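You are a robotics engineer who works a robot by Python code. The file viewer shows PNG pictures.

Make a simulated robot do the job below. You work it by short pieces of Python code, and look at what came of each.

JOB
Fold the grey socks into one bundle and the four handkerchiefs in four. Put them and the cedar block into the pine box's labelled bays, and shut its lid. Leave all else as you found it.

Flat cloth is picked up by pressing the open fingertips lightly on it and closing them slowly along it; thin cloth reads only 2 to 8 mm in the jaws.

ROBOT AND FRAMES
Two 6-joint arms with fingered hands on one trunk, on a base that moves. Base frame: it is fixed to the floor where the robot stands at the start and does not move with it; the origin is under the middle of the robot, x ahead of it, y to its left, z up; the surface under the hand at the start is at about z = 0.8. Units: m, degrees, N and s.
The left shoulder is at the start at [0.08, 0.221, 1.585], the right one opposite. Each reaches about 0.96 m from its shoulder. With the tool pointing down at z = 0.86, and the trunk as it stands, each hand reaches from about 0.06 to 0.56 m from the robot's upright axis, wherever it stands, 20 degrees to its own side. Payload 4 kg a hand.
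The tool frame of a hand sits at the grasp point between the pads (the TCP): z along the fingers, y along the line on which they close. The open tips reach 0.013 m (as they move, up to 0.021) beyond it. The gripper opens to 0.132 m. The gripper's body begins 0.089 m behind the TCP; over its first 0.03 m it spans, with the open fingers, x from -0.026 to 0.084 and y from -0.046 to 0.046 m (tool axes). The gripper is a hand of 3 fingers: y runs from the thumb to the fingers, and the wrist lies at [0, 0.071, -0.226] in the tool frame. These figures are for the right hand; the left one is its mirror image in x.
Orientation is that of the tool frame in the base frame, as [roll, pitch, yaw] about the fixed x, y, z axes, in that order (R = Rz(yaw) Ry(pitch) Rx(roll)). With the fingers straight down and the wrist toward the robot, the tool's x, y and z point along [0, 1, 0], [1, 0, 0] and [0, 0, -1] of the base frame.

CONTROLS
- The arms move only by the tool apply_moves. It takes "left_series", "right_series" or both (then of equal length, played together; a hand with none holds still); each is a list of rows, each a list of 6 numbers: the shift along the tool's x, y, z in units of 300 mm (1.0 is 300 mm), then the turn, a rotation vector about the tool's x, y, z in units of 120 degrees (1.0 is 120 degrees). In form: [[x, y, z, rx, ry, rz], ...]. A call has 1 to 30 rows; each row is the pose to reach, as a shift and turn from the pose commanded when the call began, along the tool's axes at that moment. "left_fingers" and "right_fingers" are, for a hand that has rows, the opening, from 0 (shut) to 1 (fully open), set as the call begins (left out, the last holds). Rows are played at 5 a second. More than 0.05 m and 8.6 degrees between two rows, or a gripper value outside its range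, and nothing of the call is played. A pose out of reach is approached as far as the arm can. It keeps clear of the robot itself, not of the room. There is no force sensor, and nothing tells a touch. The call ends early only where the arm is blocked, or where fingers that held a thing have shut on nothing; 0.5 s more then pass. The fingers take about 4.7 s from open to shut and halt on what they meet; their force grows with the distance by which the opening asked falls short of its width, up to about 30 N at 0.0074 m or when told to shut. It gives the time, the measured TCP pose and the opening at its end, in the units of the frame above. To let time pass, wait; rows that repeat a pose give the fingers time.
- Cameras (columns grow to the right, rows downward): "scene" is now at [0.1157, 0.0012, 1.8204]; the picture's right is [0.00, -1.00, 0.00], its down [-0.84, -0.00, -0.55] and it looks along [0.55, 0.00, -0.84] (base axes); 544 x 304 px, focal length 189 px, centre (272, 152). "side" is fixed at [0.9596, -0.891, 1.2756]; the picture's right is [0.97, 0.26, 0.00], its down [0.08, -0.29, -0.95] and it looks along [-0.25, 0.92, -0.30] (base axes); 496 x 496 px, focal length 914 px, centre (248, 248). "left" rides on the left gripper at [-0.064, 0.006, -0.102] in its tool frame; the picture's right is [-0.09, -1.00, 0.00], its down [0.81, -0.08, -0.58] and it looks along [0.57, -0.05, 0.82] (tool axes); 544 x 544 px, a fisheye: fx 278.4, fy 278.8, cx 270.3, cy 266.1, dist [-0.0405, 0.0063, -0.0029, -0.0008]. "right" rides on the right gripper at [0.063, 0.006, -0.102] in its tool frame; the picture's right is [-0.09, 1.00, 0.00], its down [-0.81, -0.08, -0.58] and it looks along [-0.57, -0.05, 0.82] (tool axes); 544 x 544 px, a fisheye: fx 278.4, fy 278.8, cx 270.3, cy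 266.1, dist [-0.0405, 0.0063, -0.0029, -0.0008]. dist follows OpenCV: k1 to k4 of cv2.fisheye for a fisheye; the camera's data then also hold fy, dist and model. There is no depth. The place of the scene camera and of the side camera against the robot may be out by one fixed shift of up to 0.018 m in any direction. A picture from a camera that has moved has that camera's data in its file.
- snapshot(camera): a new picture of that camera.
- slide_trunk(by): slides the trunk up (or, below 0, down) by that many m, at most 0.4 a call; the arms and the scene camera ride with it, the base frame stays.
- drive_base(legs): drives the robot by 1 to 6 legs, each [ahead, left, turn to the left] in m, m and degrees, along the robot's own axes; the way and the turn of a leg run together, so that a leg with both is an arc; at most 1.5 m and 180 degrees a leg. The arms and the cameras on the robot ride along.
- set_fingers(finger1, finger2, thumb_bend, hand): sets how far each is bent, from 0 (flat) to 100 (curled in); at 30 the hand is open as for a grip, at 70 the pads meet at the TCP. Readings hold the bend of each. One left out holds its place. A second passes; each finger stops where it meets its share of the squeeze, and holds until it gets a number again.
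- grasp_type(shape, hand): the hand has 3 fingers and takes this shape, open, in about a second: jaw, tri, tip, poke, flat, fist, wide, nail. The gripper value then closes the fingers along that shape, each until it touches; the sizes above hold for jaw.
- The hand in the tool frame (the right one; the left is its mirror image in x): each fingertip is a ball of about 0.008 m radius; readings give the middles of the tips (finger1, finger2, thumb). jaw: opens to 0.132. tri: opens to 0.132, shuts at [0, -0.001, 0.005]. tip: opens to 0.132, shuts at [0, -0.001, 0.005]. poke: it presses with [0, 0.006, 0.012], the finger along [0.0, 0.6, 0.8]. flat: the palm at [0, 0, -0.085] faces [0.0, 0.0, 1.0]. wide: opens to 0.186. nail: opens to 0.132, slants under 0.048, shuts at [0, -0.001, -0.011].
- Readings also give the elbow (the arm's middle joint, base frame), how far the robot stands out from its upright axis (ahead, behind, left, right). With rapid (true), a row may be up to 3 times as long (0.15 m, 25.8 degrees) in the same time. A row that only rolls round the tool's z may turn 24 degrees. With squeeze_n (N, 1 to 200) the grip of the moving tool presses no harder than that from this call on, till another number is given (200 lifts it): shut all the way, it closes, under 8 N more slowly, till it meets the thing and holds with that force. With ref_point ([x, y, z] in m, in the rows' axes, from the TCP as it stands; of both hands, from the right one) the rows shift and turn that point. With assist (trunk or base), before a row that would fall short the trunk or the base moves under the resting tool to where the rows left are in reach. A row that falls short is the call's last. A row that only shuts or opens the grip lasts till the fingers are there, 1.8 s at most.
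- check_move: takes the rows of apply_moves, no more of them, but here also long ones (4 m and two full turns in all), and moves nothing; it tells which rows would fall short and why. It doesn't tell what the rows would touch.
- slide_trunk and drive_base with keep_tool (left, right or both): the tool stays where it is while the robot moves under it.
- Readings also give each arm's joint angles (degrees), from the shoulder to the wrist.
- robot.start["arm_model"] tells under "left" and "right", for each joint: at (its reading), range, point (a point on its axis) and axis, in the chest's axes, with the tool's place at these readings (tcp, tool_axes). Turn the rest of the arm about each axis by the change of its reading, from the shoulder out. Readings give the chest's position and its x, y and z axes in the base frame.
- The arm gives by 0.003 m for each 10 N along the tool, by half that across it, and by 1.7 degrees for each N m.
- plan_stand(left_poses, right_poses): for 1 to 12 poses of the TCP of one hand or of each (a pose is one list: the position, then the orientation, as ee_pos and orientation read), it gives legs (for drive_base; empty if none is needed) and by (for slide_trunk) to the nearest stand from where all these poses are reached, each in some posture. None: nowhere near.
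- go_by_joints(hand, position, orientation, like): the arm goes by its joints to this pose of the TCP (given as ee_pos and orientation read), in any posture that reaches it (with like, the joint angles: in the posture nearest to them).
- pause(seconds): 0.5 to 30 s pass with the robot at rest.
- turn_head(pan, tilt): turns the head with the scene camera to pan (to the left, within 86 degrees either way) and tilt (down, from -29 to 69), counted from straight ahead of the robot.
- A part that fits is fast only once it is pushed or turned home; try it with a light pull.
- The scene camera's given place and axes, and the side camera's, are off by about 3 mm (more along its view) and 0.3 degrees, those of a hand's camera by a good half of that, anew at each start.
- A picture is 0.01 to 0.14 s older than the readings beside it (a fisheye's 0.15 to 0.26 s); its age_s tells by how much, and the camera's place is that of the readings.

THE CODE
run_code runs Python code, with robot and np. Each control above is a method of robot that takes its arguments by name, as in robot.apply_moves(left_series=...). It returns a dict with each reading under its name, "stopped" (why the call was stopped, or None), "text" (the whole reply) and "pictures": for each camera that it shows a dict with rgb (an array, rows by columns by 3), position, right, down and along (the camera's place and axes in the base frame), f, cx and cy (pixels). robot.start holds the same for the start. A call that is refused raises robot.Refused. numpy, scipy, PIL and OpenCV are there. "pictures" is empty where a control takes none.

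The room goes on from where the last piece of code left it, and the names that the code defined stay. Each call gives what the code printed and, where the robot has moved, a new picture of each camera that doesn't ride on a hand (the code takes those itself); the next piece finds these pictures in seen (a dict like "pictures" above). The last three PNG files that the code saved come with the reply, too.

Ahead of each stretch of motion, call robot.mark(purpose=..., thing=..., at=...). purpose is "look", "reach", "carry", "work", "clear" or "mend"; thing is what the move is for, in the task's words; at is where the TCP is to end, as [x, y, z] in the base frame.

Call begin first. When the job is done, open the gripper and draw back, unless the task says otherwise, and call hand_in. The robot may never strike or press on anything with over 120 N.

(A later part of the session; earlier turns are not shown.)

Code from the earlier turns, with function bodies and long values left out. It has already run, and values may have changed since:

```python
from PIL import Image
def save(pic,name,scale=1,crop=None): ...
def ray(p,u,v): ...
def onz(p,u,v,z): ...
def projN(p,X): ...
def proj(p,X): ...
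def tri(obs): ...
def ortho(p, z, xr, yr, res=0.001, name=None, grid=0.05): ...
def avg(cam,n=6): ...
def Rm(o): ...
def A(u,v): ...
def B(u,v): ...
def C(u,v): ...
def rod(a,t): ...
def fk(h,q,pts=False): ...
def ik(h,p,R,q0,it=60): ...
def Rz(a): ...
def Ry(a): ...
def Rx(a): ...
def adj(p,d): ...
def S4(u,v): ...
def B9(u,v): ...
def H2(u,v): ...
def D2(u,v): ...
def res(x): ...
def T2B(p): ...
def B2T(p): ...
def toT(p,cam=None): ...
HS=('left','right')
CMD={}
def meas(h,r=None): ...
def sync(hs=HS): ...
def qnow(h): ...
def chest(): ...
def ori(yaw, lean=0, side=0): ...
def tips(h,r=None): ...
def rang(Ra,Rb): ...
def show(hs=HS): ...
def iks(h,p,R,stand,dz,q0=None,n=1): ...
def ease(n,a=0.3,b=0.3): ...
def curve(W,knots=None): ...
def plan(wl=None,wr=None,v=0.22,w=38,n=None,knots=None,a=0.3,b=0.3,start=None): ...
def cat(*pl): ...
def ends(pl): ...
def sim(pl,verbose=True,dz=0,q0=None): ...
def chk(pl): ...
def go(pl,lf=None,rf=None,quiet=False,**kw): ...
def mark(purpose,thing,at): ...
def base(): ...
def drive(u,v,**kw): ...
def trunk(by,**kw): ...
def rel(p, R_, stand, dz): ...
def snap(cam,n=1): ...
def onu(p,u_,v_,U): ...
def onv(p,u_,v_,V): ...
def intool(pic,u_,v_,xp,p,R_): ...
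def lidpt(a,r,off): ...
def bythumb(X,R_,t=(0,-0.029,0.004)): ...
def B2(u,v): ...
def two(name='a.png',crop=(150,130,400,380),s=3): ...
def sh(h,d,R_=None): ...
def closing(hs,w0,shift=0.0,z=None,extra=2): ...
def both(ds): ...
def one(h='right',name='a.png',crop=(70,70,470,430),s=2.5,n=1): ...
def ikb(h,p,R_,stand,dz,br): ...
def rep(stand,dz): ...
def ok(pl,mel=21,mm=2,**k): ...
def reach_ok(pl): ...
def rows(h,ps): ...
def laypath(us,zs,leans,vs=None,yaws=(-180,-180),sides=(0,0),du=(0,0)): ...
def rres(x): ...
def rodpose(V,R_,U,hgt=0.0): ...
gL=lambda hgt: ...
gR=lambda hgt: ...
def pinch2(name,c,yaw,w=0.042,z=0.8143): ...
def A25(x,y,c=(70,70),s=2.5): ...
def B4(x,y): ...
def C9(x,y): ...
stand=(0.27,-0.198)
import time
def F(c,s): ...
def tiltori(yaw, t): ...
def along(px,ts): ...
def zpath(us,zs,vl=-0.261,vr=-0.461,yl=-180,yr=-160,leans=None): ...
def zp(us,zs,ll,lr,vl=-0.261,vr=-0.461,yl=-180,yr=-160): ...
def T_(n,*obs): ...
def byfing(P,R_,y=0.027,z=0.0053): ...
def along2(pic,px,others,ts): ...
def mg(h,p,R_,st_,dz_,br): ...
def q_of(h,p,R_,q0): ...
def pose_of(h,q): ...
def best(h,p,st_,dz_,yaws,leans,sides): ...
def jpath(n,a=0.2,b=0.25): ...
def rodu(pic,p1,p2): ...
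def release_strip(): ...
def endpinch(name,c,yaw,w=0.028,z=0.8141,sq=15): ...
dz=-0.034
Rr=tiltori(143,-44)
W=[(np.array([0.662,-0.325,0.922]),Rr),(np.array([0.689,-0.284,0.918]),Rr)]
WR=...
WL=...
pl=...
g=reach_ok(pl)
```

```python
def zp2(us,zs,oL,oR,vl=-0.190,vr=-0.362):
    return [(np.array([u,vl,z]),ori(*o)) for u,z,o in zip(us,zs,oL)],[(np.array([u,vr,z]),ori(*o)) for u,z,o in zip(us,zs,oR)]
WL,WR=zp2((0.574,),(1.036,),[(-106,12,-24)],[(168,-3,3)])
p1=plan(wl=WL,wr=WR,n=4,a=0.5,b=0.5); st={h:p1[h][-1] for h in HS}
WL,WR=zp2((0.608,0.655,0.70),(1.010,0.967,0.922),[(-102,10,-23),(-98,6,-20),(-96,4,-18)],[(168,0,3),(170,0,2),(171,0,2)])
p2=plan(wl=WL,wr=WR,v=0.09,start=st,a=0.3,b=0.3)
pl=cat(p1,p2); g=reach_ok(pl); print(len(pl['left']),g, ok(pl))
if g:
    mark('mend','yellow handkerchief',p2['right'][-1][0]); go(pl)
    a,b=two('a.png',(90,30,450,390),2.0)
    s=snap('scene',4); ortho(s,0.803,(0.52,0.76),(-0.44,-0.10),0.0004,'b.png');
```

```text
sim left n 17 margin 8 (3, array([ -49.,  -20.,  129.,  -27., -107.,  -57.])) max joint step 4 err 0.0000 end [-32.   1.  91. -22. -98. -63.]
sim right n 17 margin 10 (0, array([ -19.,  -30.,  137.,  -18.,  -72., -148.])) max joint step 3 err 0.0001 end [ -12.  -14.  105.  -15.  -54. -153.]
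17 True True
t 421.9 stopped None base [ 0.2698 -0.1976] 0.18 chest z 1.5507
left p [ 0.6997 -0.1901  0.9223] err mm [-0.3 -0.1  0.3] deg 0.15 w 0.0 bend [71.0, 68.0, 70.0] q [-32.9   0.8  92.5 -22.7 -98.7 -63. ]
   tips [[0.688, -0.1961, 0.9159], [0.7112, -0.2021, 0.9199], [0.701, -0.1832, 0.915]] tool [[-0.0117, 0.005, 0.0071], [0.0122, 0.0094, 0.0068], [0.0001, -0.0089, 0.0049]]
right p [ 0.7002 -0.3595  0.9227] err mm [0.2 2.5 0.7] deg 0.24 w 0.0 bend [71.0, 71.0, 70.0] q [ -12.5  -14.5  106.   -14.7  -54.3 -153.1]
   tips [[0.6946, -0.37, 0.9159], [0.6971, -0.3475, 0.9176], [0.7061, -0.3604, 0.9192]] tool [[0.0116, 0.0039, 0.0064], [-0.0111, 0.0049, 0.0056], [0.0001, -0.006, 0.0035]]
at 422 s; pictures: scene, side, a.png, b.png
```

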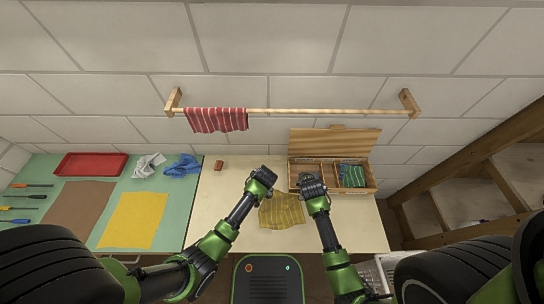

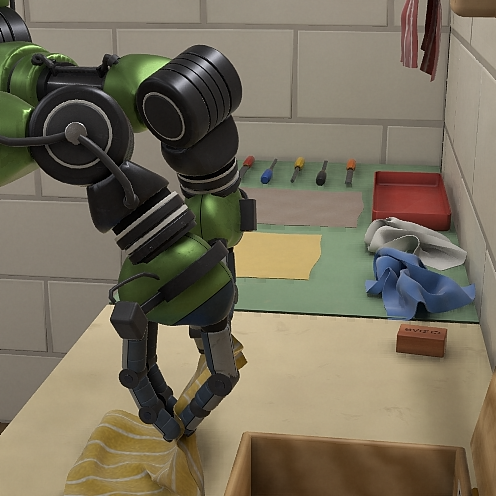

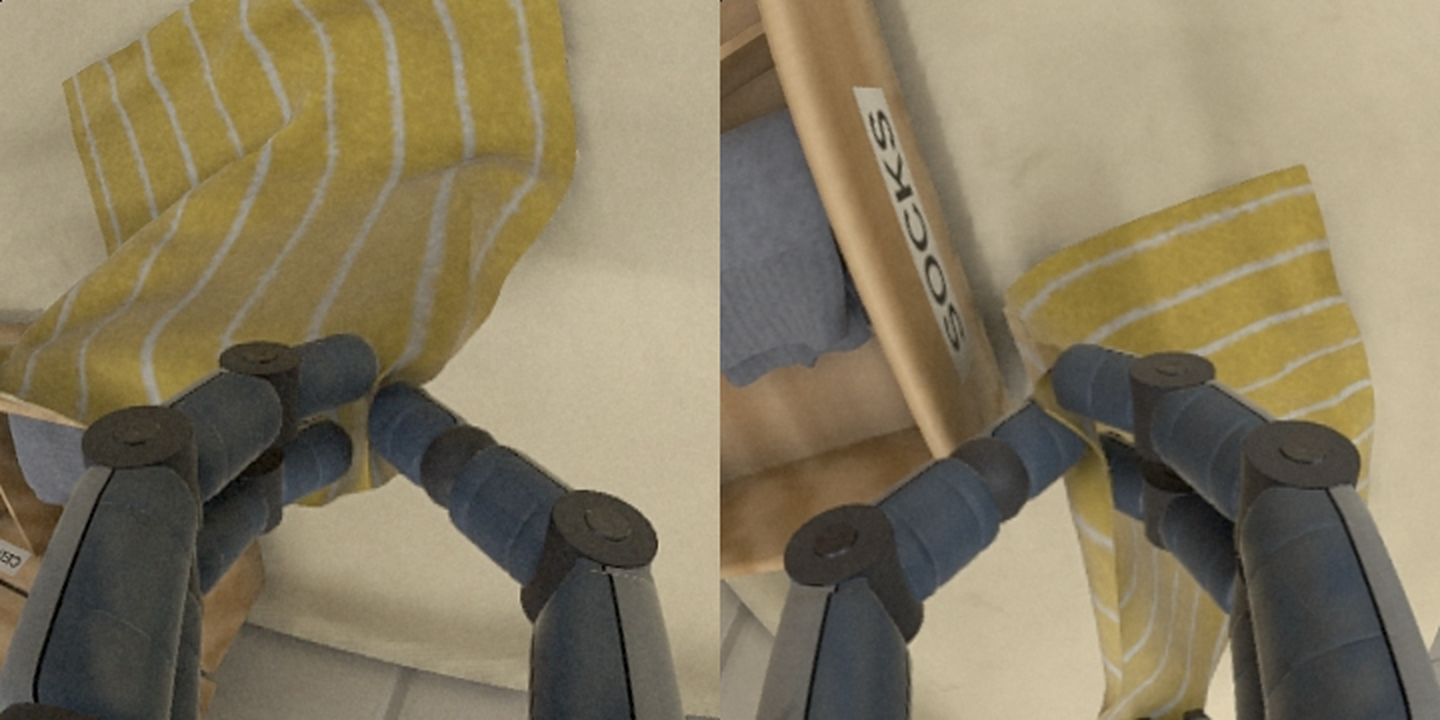

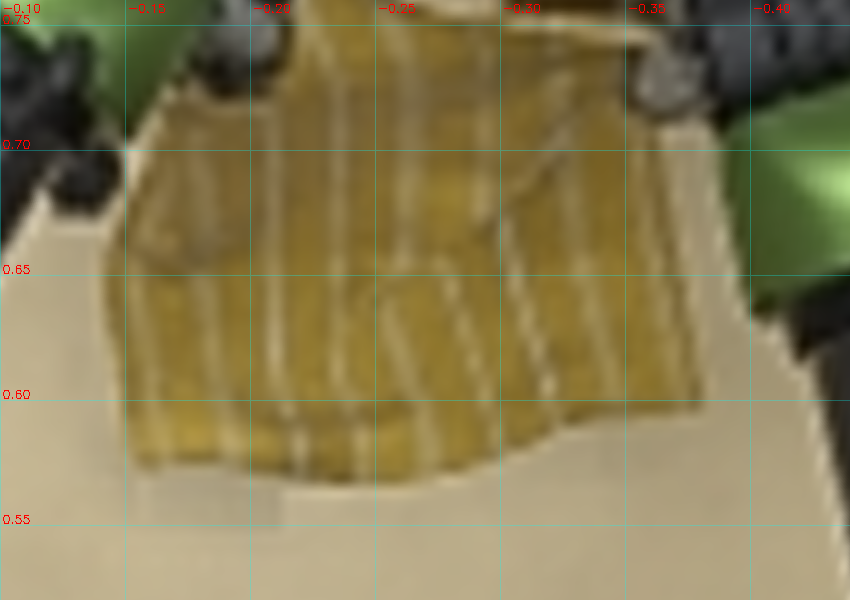

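```python
import inspect
show()
```

```text
t 421.9 stopped None base [ 0.2698 -0.1976] 0.18 chest z 1.5507
left p [ 0.6997 -0.1901  0.9223] err mm [-0.3 -0.1  0.3] deg 0.15 w 0.0 bend [71.0, 68.0, 70.0] q [-32.9   0.8  92.5 -22.7 -98.7 -63. ]
   tips [[0.688, -0.1961, 0.9159], [0.7112, -0.2021, 0.9199], [0.701, -0.1832, 0.915]] tool [[-0.0117, 0.005, 0.0071], [0.0122, 0.0094, 0.0068], [0.0001, -0.0089, 0.0049]]
right p [ 0.7002 -0.3595  0.9227] err mm [0.2 2.5 0.7] deg 0.24 w 0.0 bend [71.0, 71.0, 70.0] q [ -12.5  -14.5  106.   -14.7  -54.3 -153.1]
   tips [[0.6946, -0.37, 0.9159], [0.6971, -0.3475, 0.9176], [0.7061, -0.3604, 0.9192]] tool [[0.0116, 0.0039, 0.0064], [-0.0111, 0.0049, 0.0056], [0.0001, -0.006, 0.0035]]
at 422 s; pictures: none, as the robot has not moved
```

```python
S=snap('scene',4); D=snap('side',4)
ortho(S,0.803,(0.45,0.85),(-0.5,-0.05),res=0.0006,name='a.png')
Image.fromarray(D['rgb'].astype(np.uint8)).resize((992,992),Image.LANCZOS).save('b.png')
a,b=two('c.png',crop=(20,20,524,524),s=1.6)
```

```text
at 422 s; pictures: a.png, b.png, c.png
```

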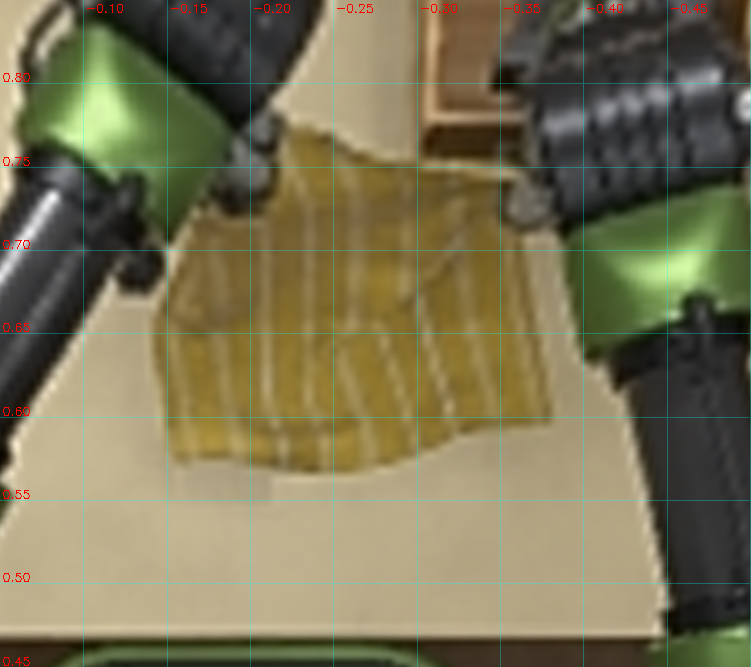

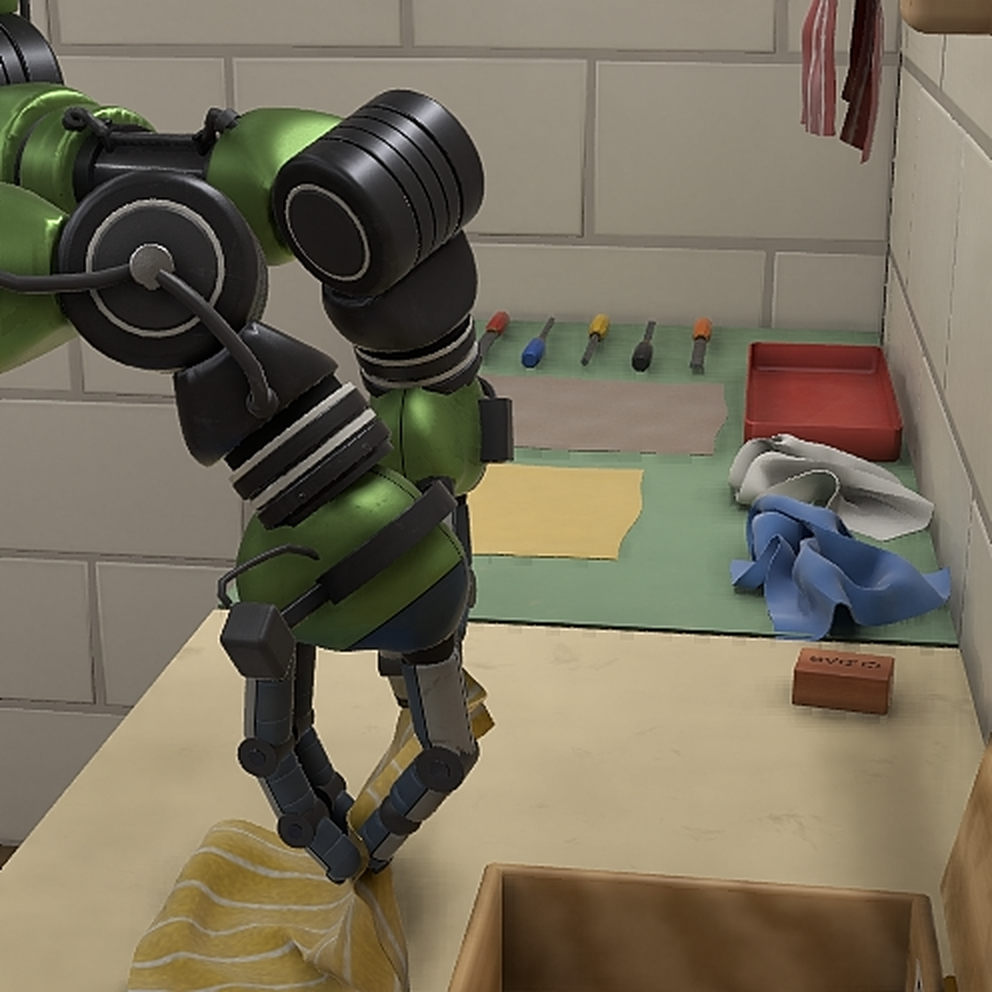

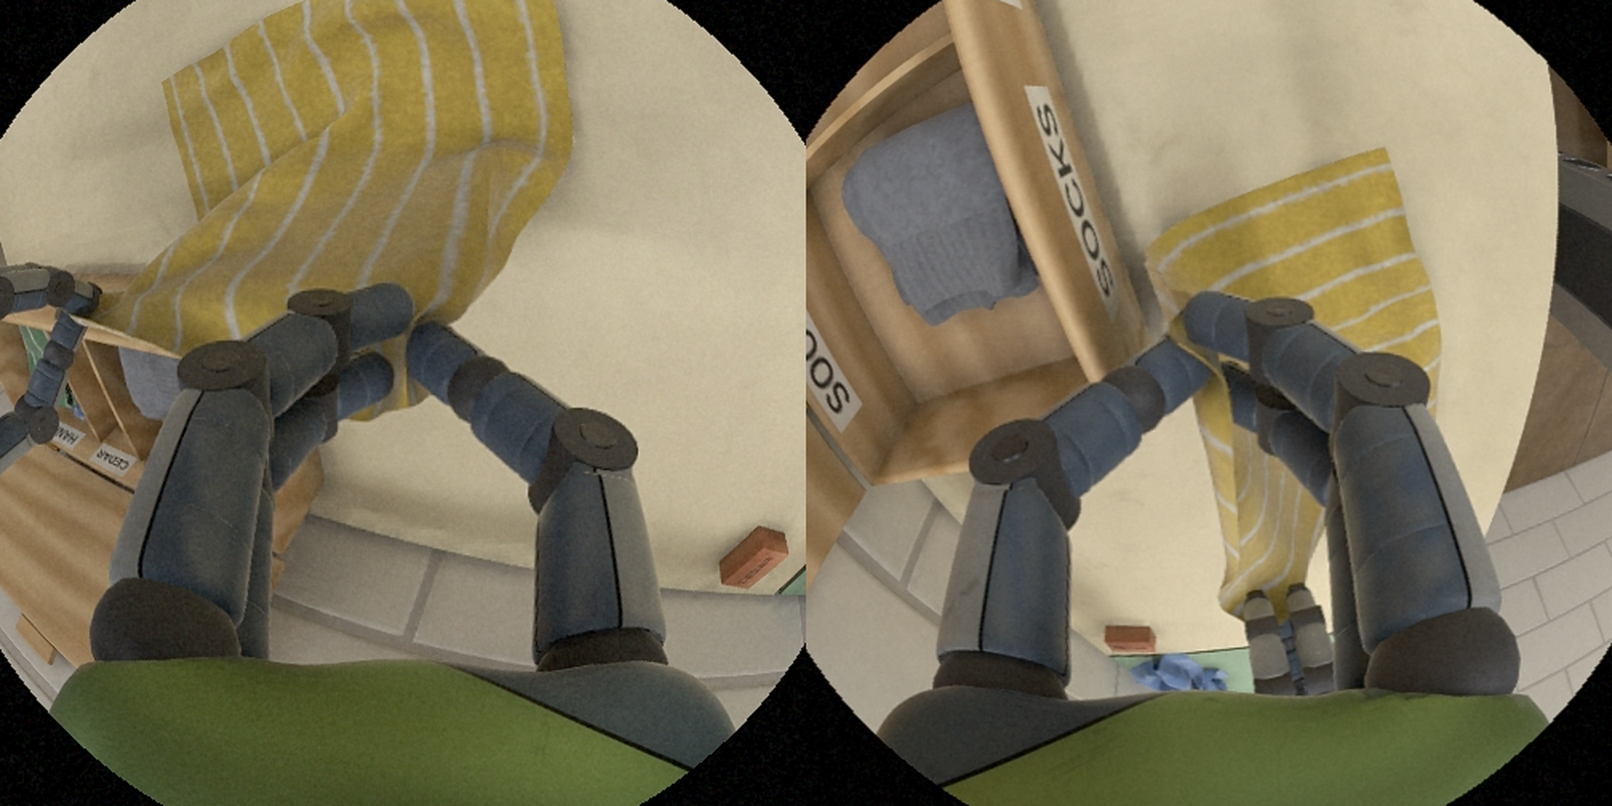

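```python
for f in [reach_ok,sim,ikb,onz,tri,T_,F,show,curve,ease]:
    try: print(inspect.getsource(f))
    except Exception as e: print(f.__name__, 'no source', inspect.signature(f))
for l in (-10,0,10,20,30):
    for h,p,y,s in (('left',(0.59,-0.195,0.828),-96,-10),('left',(0.59,-0.195,0.828),-96,-18),('right',(0.61,-0.363,0.826),176,2)):
        pl=plan(**{'wl' if h=='left' else 'wr':[(np.array(p),ori(y,l,s))]})
        Q=np.array(sim(pl)[h]); print(h,l,s,Q[-1].round(), ok(pl))
```

```text
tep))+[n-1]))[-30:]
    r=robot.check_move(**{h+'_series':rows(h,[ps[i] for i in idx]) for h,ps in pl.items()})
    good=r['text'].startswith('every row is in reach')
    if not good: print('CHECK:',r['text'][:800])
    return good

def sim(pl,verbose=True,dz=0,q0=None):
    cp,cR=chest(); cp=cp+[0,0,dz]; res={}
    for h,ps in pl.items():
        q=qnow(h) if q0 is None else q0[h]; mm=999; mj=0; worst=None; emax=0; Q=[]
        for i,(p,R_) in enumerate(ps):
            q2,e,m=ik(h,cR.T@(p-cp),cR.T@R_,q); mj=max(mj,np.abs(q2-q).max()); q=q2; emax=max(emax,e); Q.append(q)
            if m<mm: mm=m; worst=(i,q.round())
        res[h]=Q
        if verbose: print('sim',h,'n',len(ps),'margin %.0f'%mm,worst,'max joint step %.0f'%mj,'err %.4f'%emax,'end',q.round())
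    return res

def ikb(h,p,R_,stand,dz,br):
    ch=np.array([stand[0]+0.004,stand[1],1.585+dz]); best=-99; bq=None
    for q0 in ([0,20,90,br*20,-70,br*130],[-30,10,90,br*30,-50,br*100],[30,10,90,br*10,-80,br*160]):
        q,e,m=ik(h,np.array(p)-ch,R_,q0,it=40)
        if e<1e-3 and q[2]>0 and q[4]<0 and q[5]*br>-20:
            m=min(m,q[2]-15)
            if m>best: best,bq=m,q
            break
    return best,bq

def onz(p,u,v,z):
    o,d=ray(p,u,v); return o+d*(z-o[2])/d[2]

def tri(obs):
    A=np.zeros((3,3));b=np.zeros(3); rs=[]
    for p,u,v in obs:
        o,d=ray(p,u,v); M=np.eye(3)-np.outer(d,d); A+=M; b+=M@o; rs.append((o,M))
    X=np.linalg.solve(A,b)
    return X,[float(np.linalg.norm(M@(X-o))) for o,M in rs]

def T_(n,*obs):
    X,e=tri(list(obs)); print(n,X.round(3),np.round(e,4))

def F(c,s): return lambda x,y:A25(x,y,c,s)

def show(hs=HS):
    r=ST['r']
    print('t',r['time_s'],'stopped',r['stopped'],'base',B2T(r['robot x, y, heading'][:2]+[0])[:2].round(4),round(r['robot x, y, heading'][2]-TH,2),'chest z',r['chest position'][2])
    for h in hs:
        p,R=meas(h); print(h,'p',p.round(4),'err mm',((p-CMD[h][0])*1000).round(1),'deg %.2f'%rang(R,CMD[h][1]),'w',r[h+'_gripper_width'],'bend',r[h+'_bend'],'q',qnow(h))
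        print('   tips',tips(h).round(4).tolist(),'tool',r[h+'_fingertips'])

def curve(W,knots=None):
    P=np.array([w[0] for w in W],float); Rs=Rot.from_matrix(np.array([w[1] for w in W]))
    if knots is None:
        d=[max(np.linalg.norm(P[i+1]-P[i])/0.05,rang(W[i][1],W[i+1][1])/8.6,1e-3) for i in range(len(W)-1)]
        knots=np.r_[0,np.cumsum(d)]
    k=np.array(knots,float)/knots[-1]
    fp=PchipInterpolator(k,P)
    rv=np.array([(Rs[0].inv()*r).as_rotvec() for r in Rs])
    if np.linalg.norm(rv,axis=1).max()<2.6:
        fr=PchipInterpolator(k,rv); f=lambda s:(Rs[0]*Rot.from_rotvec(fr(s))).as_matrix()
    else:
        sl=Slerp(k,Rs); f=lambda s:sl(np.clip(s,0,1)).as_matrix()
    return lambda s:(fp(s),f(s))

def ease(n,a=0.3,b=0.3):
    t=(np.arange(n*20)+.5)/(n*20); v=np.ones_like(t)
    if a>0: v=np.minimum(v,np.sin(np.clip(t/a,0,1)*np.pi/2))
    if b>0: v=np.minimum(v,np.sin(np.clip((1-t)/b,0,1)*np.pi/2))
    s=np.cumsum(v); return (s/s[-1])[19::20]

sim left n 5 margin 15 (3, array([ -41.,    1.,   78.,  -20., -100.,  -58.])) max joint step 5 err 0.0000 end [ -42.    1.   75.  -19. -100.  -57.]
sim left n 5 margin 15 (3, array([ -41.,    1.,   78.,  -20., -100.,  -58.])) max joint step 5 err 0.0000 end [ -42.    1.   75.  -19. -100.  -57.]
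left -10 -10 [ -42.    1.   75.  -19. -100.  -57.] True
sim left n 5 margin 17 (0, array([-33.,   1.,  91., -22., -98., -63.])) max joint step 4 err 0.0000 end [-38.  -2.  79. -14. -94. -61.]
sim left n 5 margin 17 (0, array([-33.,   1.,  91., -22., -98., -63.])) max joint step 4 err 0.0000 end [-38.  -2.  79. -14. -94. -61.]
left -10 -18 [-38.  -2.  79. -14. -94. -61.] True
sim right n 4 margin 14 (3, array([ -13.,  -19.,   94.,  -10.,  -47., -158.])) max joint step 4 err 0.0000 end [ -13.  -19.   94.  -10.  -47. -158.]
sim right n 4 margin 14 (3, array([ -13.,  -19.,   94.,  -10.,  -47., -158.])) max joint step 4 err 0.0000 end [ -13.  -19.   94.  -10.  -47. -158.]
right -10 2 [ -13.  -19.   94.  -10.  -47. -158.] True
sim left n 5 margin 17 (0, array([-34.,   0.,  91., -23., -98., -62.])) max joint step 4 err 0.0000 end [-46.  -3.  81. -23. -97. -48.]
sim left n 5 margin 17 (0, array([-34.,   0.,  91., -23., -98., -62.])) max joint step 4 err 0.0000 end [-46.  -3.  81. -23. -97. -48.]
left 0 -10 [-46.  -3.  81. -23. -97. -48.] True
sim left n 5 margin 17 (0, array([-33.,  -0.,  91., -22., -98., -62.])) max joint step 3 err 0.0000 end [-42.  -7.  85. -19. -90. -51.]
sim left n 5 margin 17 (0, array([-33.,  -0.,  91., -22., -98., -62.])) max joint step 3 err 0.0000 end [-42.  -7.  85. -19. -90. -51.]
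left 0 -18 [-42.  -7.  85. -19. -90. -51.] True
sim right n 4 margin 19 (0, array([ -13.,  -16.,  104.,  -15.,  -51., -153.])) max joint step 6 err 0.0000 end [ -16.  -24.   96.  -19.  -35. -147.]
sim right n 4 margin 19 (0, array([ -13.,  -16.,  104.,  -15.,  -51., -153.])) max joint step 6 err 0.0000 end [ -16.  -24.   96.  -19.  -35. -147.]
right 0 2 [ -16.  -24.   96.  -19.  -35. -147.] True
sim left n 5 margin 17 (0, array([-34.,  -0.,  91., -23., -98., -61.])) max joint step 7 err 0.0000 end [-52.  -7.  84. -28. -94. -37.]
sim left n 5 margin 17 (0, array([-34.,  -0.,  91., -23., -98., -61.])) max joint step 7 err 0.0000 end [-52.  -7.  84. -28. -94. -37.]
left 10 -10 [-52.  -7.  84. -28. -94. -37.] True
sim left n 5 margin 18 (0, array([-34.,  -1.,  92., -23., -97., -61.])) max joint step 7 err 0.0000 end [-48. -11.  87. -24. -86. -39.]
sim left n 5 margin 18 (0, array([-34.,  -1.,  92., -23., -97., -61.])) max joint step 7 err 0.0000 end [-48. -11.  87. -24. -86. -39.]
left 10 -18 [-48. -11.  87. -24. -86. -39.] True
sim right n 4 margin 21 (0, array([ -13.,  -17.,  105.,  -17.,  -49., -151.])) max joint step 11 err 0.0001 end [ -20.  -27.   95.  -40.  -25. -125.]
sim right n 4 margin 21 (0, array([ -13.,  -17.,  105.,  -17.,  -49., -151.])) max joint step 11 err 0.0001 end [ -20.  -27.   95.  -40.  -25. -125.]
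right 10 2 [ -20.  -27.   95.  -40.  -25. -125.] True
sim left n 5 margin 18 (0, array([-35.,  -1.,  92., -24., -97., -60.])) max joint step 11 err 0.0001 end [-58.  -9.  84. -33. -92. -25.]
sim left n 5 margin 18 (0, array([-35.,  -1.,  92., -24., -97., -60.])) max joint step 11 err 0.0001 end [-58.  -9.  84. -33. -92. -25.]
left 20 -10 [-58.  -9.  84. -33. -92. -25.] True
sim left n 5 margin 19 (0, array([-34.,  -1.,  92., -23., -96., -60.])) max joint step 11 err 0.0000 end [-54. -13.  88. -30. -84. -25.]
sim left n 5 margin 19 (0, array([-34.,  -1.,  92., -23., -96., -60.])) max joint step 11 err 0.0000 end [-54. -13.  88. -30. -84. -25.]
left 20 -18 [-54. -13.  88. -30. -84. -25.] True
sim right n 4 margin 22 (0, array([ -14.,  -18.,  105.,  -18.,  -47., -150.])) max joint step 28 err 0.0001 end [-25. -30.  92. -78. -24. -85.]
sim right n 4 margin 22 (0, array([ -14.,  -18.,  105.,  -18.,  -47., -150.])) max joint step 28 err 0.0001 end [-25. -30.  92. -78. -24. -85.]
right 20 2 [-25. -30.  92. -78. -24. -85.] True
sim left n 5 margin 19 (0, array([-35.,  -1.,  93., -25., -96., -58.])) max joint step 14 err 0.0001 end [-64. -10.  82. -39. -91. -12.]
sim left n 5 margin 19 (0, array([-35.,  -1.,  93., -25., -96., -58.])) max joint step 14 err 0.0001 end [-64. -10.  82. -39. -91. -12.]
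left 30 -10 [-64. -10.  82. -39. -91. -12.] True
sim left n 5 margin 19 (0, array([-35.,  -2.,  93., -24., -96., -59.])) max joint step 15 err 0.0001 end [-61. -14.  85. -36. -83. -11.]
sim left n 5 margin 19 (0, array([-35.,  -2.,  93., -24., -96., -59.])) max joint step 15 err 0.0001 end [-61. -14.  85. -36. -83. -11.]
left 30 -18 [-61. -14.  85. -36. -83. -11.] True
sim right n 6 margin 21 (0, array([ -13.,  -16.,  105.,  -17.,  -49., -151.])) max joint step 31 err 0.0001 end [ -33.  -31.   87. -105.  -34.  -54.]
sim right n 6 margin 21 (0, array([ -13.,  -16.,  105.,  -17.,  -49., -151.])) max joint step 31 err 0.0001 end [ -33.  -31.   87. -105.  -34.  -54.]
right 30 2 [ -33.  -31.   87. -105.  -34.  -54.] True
at 422 s; pictures: none, as the robot has not moved
```

```python
wl=[(np.array(p),ori(*o)) for p,o in (((0.678,-0.190,0.897),(-96,7,-18)),((0.638,-0.191,0.864),(-96,13,-16)),((0.600,-0.192,0.834),(-96,20,-14)))]
wr=[(np.array(p),ori(*o)) for p,o in (((0.678,-0.362,0.900),(172,2,2)),((0.646,-0.361,0.868),(173,6,2)),((0.618,-0.361,0.834),(174,10,2)))]
pl=plan(wl=wl,wr=wr,v=0.10,b=0.4)
print(len(pl['left']),[round(float(np.linalg.norm(a[0]-b[0])),3) for a,b in zip(pl['left'],pl['right'])])
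if ok(pl) and reach_ok(pl):
    mark('work','yellow handkerchief',pl['right'][-1][0]); go(pl)
    S=snap('scene',3); ortho(S,0.803,(0.45,0.85),(-0.5,-0.05),res=0.0006,name='a.png')
    a,b=two('c.png',crop=(20,20,524,524),s=1.6)
```

```text
9 [0.172, 0.172, 0.172, 0.171, 0.17, 0.17, 0.17, 0.17, 0.17]
sim left n 9 margin 17 (0, array([-33.,   1.,  92., -23., -98., -62.])) max joint step 6 err 0.0001 end [-54. -11.  87. -32. -88. -27.]
sim right n 9 margin 19 (0, array([ -12.,  -15.,  105.,  -15.,  -53., -153.])) max joint step 6 err 0.0001 end [ -20.  -27.   96.  -40.  -28. -124.]
t 424.2 stopped None base [ 0.2698 -0.1976] 0.18 chest z 1.5507
left p [ 0.601  -0.1916  0.8346] err mm [1.  0.4 0.6] deg 0.37 w 0.0 bend [71.0, 69.0, 70.0] q [-54.5 -11.5  87.3 -32.  -88.1 -26.7]
   tips [[0.5921, -0.1979, 0.825], [0.6139, -0.2025, 0.8347], [0.6036, -0.184, 0.8283]] tool [[-0.0117, 0.005, 0.0071], [0.0122, 0.0094, 0.0068], [0.0001, -0.0089, 0.0049]]
right p [ 0.6191 -0.3589  0.8354] err mm [1.1 2.1 1.4] deg 0.49 w 0.0 bend [71.0, 71.0, 70.0] q [ -20.2  -27.1   96.9  -39.5  -28.2 -124. ]
   tips [[0.6152, -0.3697, 0.8277], [0.6165, -0.347, 0.8298], [0.624, -0.3592, 0.8328]] tool [[0.0116, 0.0039, 0.0064], [-0.0111, 0.0049, 0.0056], [0.0, -0.0044, 0.0034]]
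at 424 s; pictures: scene, side, a.png, c.png
```

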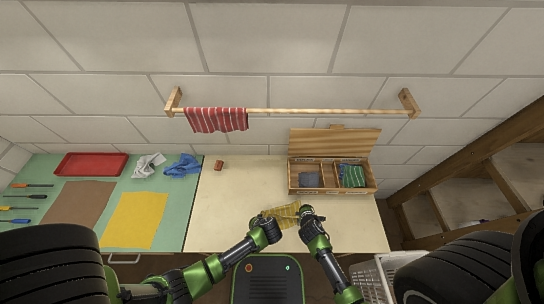

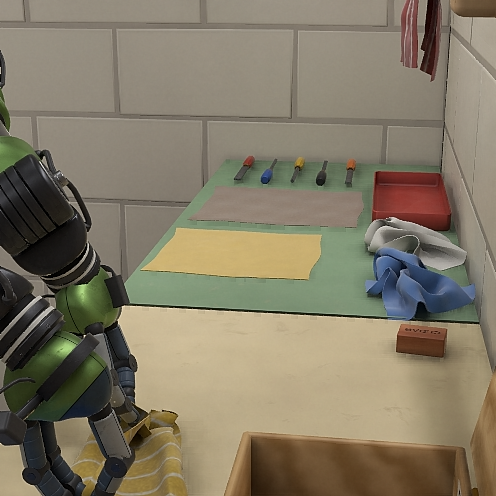

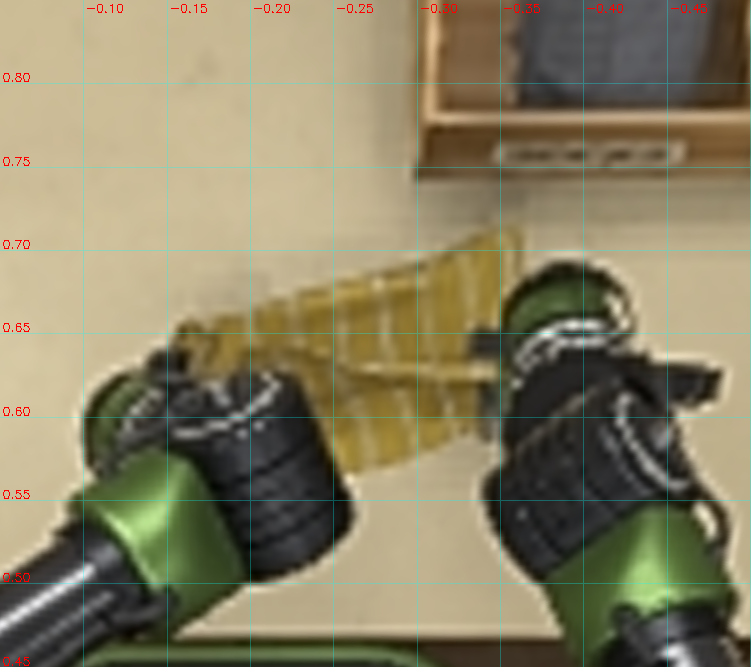

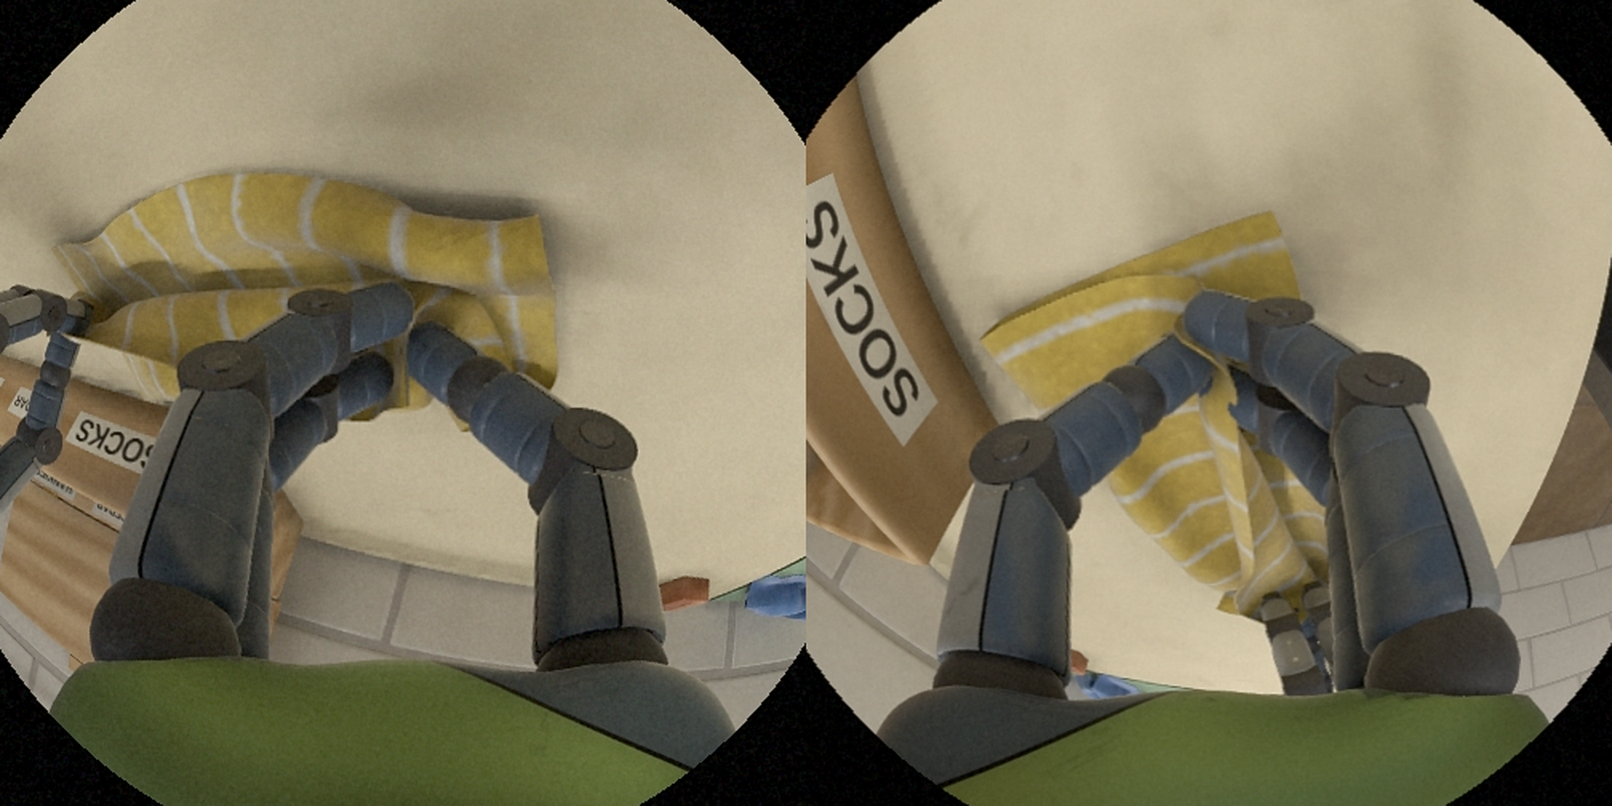

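```python
D=snap('side',4)
im=D['rgb'][340:496,40:240]
Image.fromarray(im.astype(np.uint8)).resize((1200,936),Image.LANCZOS).save('b.png')
a=one('left','a.png',(20,100,420,320),3.5,n=3)
b=one('right','c.png',(100,120,440,440),3,n=3)
```

```text
at 424 s; pictures: b.png, a.png, c.png
```

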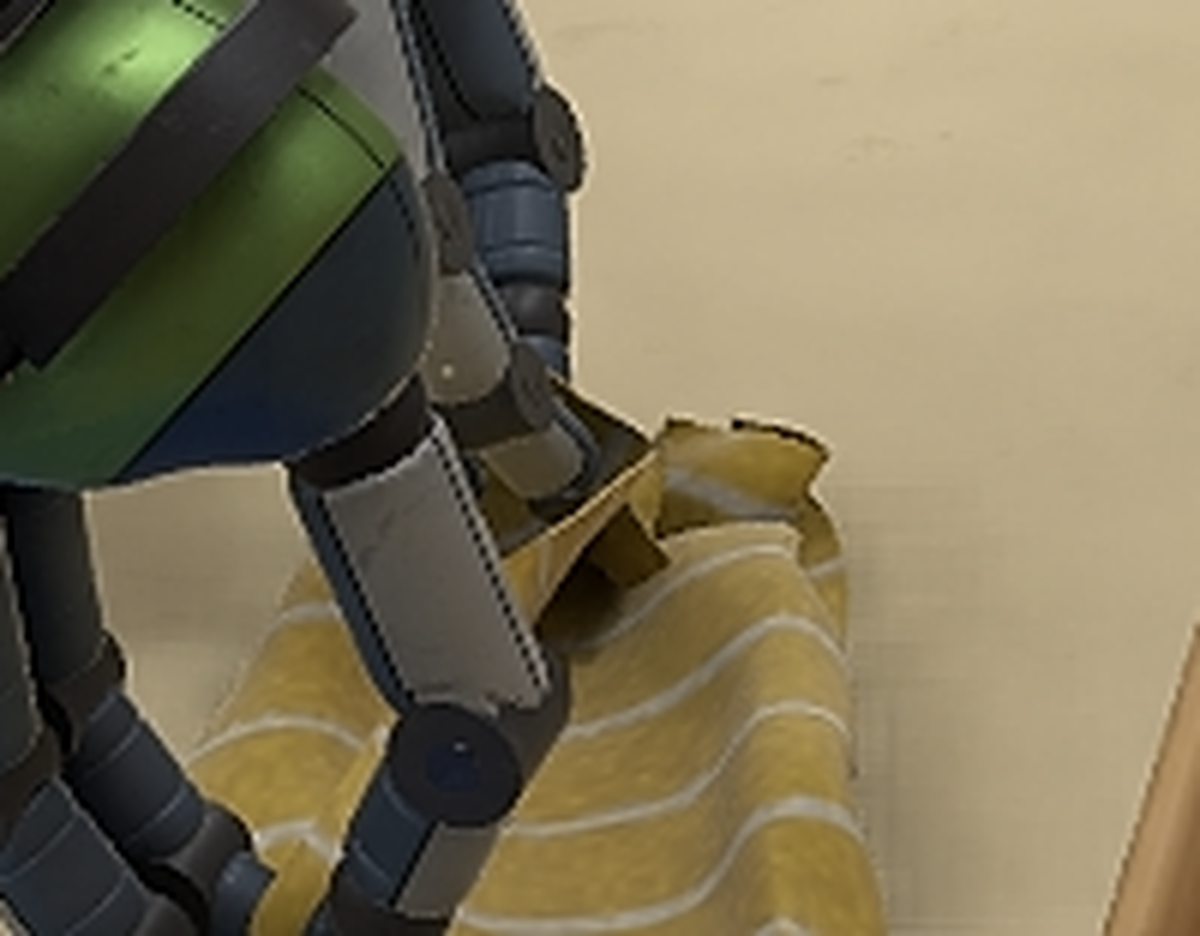

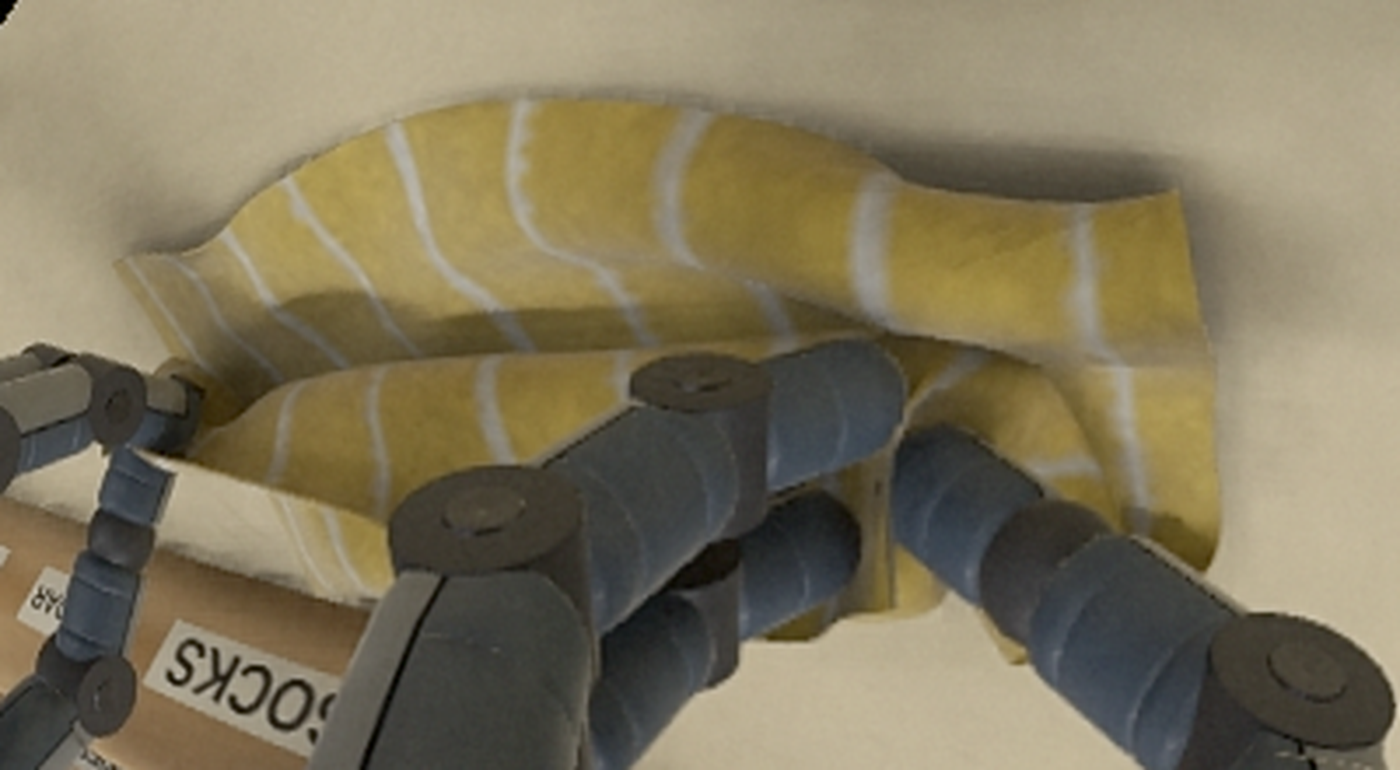

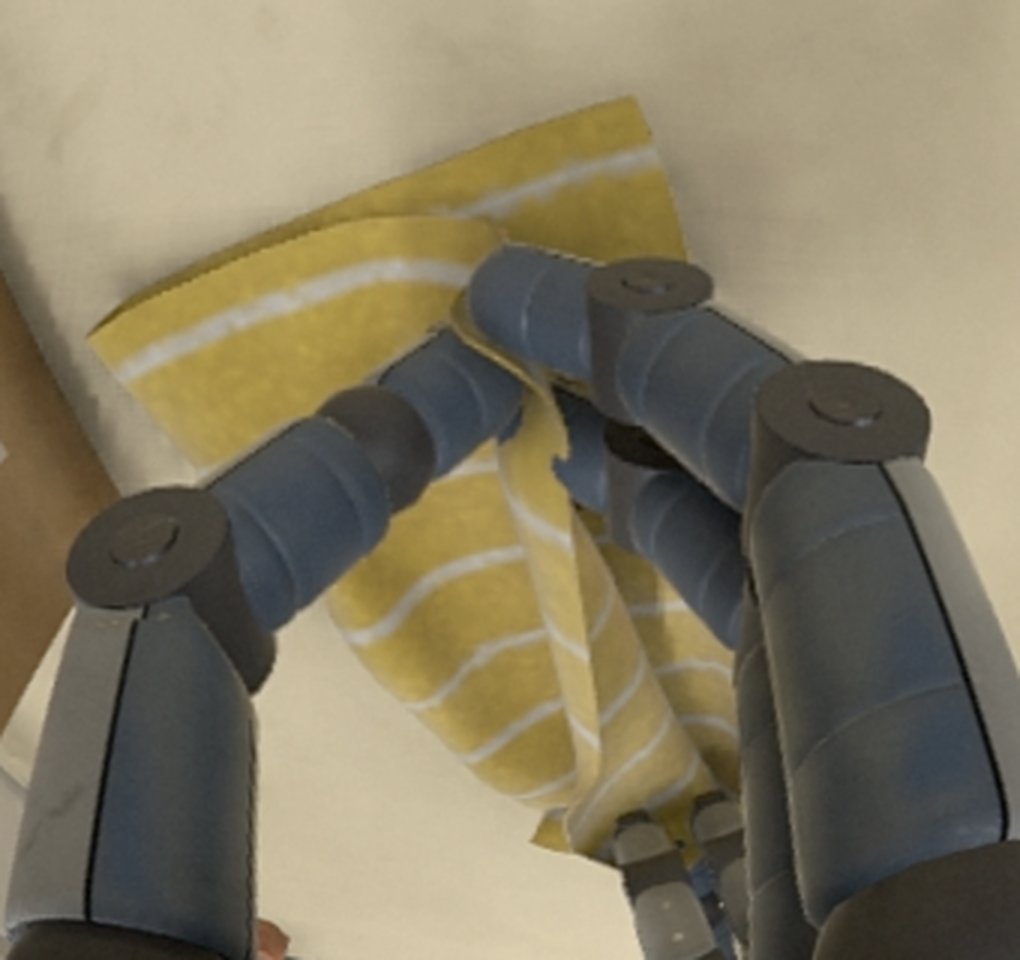

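```python
print(stand,dz)
for nm,h,p,os_ in (
 ('flatR','right',(0.80,-0.262,0.83),[(175,l,s) for l in (0,10,20) for s in (0,8)]),
 ('flatL','left',(0.80,-0.092,0.82),[(-96,l,s) for l in (0,10,20) for s in (0,-10)]),
 ('regripL','left',(0.79,-0.07,0.814),[(y,l,s) for y in (-180,-160,-135) for l in (0,10) for s in (0,)]),
 ('hangR','right',(0.58,-0.262,1.03),[(y,l,s) for y in (175,160) for l in (-10,0,10) for s in (0,10)]),
 ('hangL','left',(0.58,-0.092,1.03),[(-96,l,s) for l in (0,10,20) for s in (-10,-20,-30)]),
 ('endR','right',(0.59,-0.262,0.83),[(175,l,s) for l in (0,10,20) for s in (0,)]),
 ('endL','left',(0.59,-0.07,0.83),[(y,l,0) for y in (-180,-160) for l in (0,10,20)]),
 ('acrossR','right',(0.635,-0.17,0.8136),[(90,l,s) for l in (0,10) for s in (0,10)]),
 ('acrossRup','right',(0.635,-0.22,0.97),[(90,l,s) for l in (0,10) for s in (0,10,20)]),
 ):
    for o in os_:
        m,q=ikb(h,p,ori(*o),stand,dz,-1)
        print(nm,o,round(m),None if q is None else q.round())
```

```text
(0.27, -0.198) -0.034
flatR (175, 0, 0) 36 [ -23.    9.   65.  -28.  -41. -136.]
flatR (175, 0, 8) 29 [ -19.    7.   67.  -16.  -36. -143.]
flatR (175, 10, 0) 51 [ -26.    4.   68.  -43.  -34. -121.]
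flatR (175, 10, 8) 45 [ -22.    2.   70.  -32.  -28. -127.]
flatR (175, 20, 0) 53 [-28.   1.  68. -66. -30. -98.]
flatR (175, 20, 8) 55 [-24.  -1.  70. -62. -23. -97.]
flatL (-96, 0, 0) 27 [-23.  24.  42. -38. -81. -62.]
flatL (-96, 0, -10) 35 [-18.  19.  50. -30. -77. -69.]
flatL (-96, 10, 0) 36 [-25.  16.  53. -43. -79. -55.]
flatL (-96, 10, -10) 41 [-20.  12.  60. -34. -74. -61.]
flatL (-96, 20, 0) 40 [-27.  10.  58. -48. -75. -46.]
flatL (-96, 20, -10) 46 [-22.   7.  64. -39. -69. -51.]
regripL (-180, 0, 0) 16 [ -14.    4.   68.  -16.  -34. -156.]
regripL (-180, 10, 0) 30 [ -16.   -0.   70.  -30.  -24. -142.]
regripL (-160, 0, 0) 49 [ -17.    6.   65.  -34.  -43. -123.]
regripL (-160, 10, 0) 54 [ -19.    1.   69.  -48.  -37. -108.]
regripL (-135, 0, 0) 45 [-20.  10.  60. -43. -59. -96.]
regripL (-135, 10, 0) 50 [-22.   5.  65. -52. -55. -85.]
hangR (175, -10, 0) 20 [ -39.  -17.  127.  -21.  -88. -139.]
hangR (175, -10, 10) 17 [ -32.  -21.  130.  -10.  -80. -142.]
hangR (175, 0, 0) 17 [ -46.  -23.  130.  -30.  -81. -131.]
hangR (175, 0, 10) 15 [ -38.  -27.  132.  -21.  -71. -133.]
hangR (175, 10, 0) 17 [ -53.  -27.  130.  -42.  -75. -120.]
hangR (175, 10, 10) 15 [ -46.  -32.  132.  -35.  -64. -118.]
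hangR (160, -10, 0) 18 [ -42.  -15.  125.  -28.  -97. -126.]
hangR (160, -10, 10) 18 [ -35.  -19.  129.  -18.  -89. -127.]
hangR (160, 0, 0) 19 [ -48.  -20.  128.  -36.  -91. -118.]
hangR (160, 0, 10) 16 [ -41.  -25.  131.  -28.  -81. -118.]
hangR (160, 10, 0) 19 [ -55.  -24.  128.  -46.  -86. -108.]
hangR (160, 10, 10) 15 [ -49.  -29.  132.  -40.  -76. -105.]
hangL (-96, 0, -10) -5 [ -33.  -16.  127.  -31. -120.  -76.]
hangL (-96, 0, -20) 2 [ -25.  -20.  129.  -21. -113.  -78.]
hangL (-96, 0, -30) 8 [ -16.  -22.  130.  -11. -107.  -83.]
hangL (-96, 10, -10) 1 [ -38.  -22.  130.  -34. -114.  -66.]
hangL (-96, 10, -20) 9 [ -30.  -25.  133.  -24. -106.  -68.]
hangL (-96, 10, -30) 13 [-19. -29. 134. -14. -97. -73.]
hangL (-96, 20, -10) 6 [ -45.  -27.  131.  -38. -109.  -53.]
hangL (-96, 20, -20) 13 [-37. -31. 134. -29. -99. -54.]
hangL (-96, 20, -30) 12 [-26. -35. 135. -19. -88. -59.]
endR (175, 0, 0) 47 [ -44.  -19.   93.  -38.  -52. -113.]
endR (175, 10, 0) 45 [-51. -21.  92. -53. -52. -96.]
endR (175, 20, 0) 44 [-60. -22.  89. -68. -56. -78.]
endL (-180, 0, 0) 38 [ -29.  -25.   97.  -29.  -40. -134.]
endL (-180, 10, 0) 38 [ -35.  -28.   96.  -50.  -35. -111.]
endL (-180, 20, 0) 36 [-44. -30.  93. -75. -38. -83.]
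endL (-160, 0, 0) 44 [ -34.  -22.   96.  -40.  -54. -108.]
endL (-160, 10, 0) 40 [-41. -26.  95. -54. -52. -90.]
endL (-160, 20, 0) 39 [-49. -27.  92. -68. -56. -70.]
acrossR (90, 0, 0) 15 [ -48.   13.   56.  -26. -100.  -39.]
acrossR (90, 0, 10) 20 [-45.   7.  66. -21. -95. -43.]
acrossR (90, 10, 0) 16 [-53.   9.  62. -30. -99. -31.]
acrossR (90, 10, 10) 23 [-49.   3.  71. -25. -92. -33.]
acrossRup (90, 0, 0) -9 [ -44.    2.   98.  -34. -124.  -60.]
acrossRup (90, 0, 10) -3 [ -39.   -2.  103.  -26. -118.  -60.]
acrossRup (90, 0, 20) 3 [ -34.   -6.  107.  -18. -112.  -62.]
acrossRup (90, 10, 0) -5 [ -48.   -3.  102.  -38. -120.  -52.]
acrossRup (90, 10, 10) 1 [ -43.   -7.  107.  -30. -114.  -52.]
acrossRup (90, 10, 20) 9 [ -38.  -11.  111.  -22. -106.  -52.]
at 424 s; pictures: none, as the robot has not moved
```

```python
U=(0.600,0.565,0.550,0.600,0.662,0.732,0.790,0.828); Z=(0.93,1.02,1.048,1.022,0.985,0.925,0.862,0.826)
VS=(0.015,0.07,0.098,0.10,0.10,0.10,0.10,0.10)
oL=[(-97,20,-18),(-99,19,-22),(-100,18,-24),(-100,17,-22),(-99,16,-18),(-98,16,-13),(-97,16,-8),(-96,16,-4)]
oR=[(173,6,3),(171,2,3),(170,0,3),(170,2,3),(171,5,3),(172,8,2),(173,11,1),(174,13,0)]
wl=[(np.array([u,-0.192+s,z]),ori(*o)) for u,z,s,o in zip(U,Z,VS,oL)]
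wr=[(np.array([u+d,-0.362+s,z+e]),ori(*o)) for u,z,s,o,d,e in zip(U,Z,VS,oR,(0.012,0.004,0,0,0,0.002,0.005,0.008),(0,0,0,0,0,0,0.003,0.008))]
p1=plan(wl=wl[:3],wr=wr[:3],v=0.17,a=0.3,b=0.4)
st={h:p1[h][-1] for h in HS}
p2=plan(wl=wl[3:],wr=wr[3:],v=0.14,a=0.25,b=0.3,start=st)
pl=cat(p1,p2)
print(len(p1['left']),len(p2['left']),[round(float(np.linalg.norm(a[0]-b[0])),3) for a,b in zip(pl['left'],pl['right'])])
print(ok(pl),reach_ok(pl))
```

```text
11 17 [0.17, 0.17, 0.17, 0.17, 0.17, 0.17, 0.169, 0.17, 0.17, 0.17, 0.17, 0.17, 0.17, 0.17, 0.17, 0.17, 0.17, 0.17, 0.17, 0.17, 0.17, 0.17, 0.17, 0.17, 0.17, 0.17, 0.17, 0.17]
sim left n 28 margin 8 (10, array([-37., -36., 139., -26., -97., -56.])) max joint step 8 err 0.0001 end [-22.  16.  54. -43. -73. -53.]
sim right n 28 margin 12 (10, array([ -50.,  -26.,  135.,  -32.,  -85., -124.])) max joint step 8 err 0.0001 end [ -24.    9.   62.  -49.  -31. -116.]
True True
at 424 s; pictures: scene, side
```

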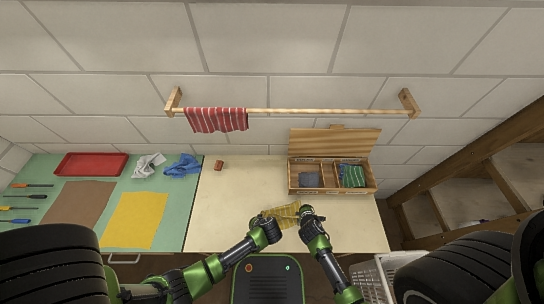

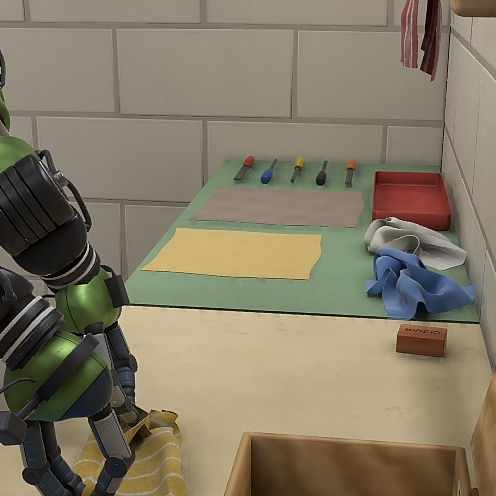

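```python
mark('mend','yellow handkerchief',pl['right'][-1][0]); go(pl)
S=snap('scene',3); ortho(S,0.803,(0.50,0.92),(-0.40,0.05),res=0.0006,name='a.png')
a,b=two('c.png',crop=(20,20,524,524),s=1.6)
D=snap('side',3)
Image.fromarray(D['rgb'][250:496,60:460].astype(np.uint8)).resize((1200,738),Image.LANCZOS).save('b.png')
```

```text
t 430.3 stopped None base [ 0.2698 -0.1976] 0.18 chest z 1.5507
left p [ 0.8282 -0.0922  0.8274] err mm [ 0.2 -0.2  1.4] deg 0.43 w 0.0 bend [71.0, 68.0, 70.0] q [-22.5  14.4  56.3 -42.3 -73.4 -53.3]
   tips [[0.8185, -0.0967, 0.8175], [0.8408, -0.1031, 0.8248], [0.8309, -0.085, 0.8225]] tool [[-0.0117, 0.005, 0.0071], [0.0122, 0.0094, 0.0068], [0.0006, -0.0077, 0.0049]]
right p [ 0.836  -0.2581  0.8353] err mm [0.  3.9 1.3] deg 0.40 w 0.0 bend [71.0, 70.0, 70.0] q [ -24.6    7.9   63.8  -47.7  -31.6 -116.2]
   tips [[0.8325, -0.2691, 0.8279], [0.8329, -0.245, 0.8269], [0.8411, -0.2585, 0.833]] tool [[0.0116, 0.0039, 0.0064], [-0.0124, 0.0063, 0.0076], [0.0, -0.0044, 0.0034]]
at 430 s; pictures: scene, side, a.png, c.png, b.png
```

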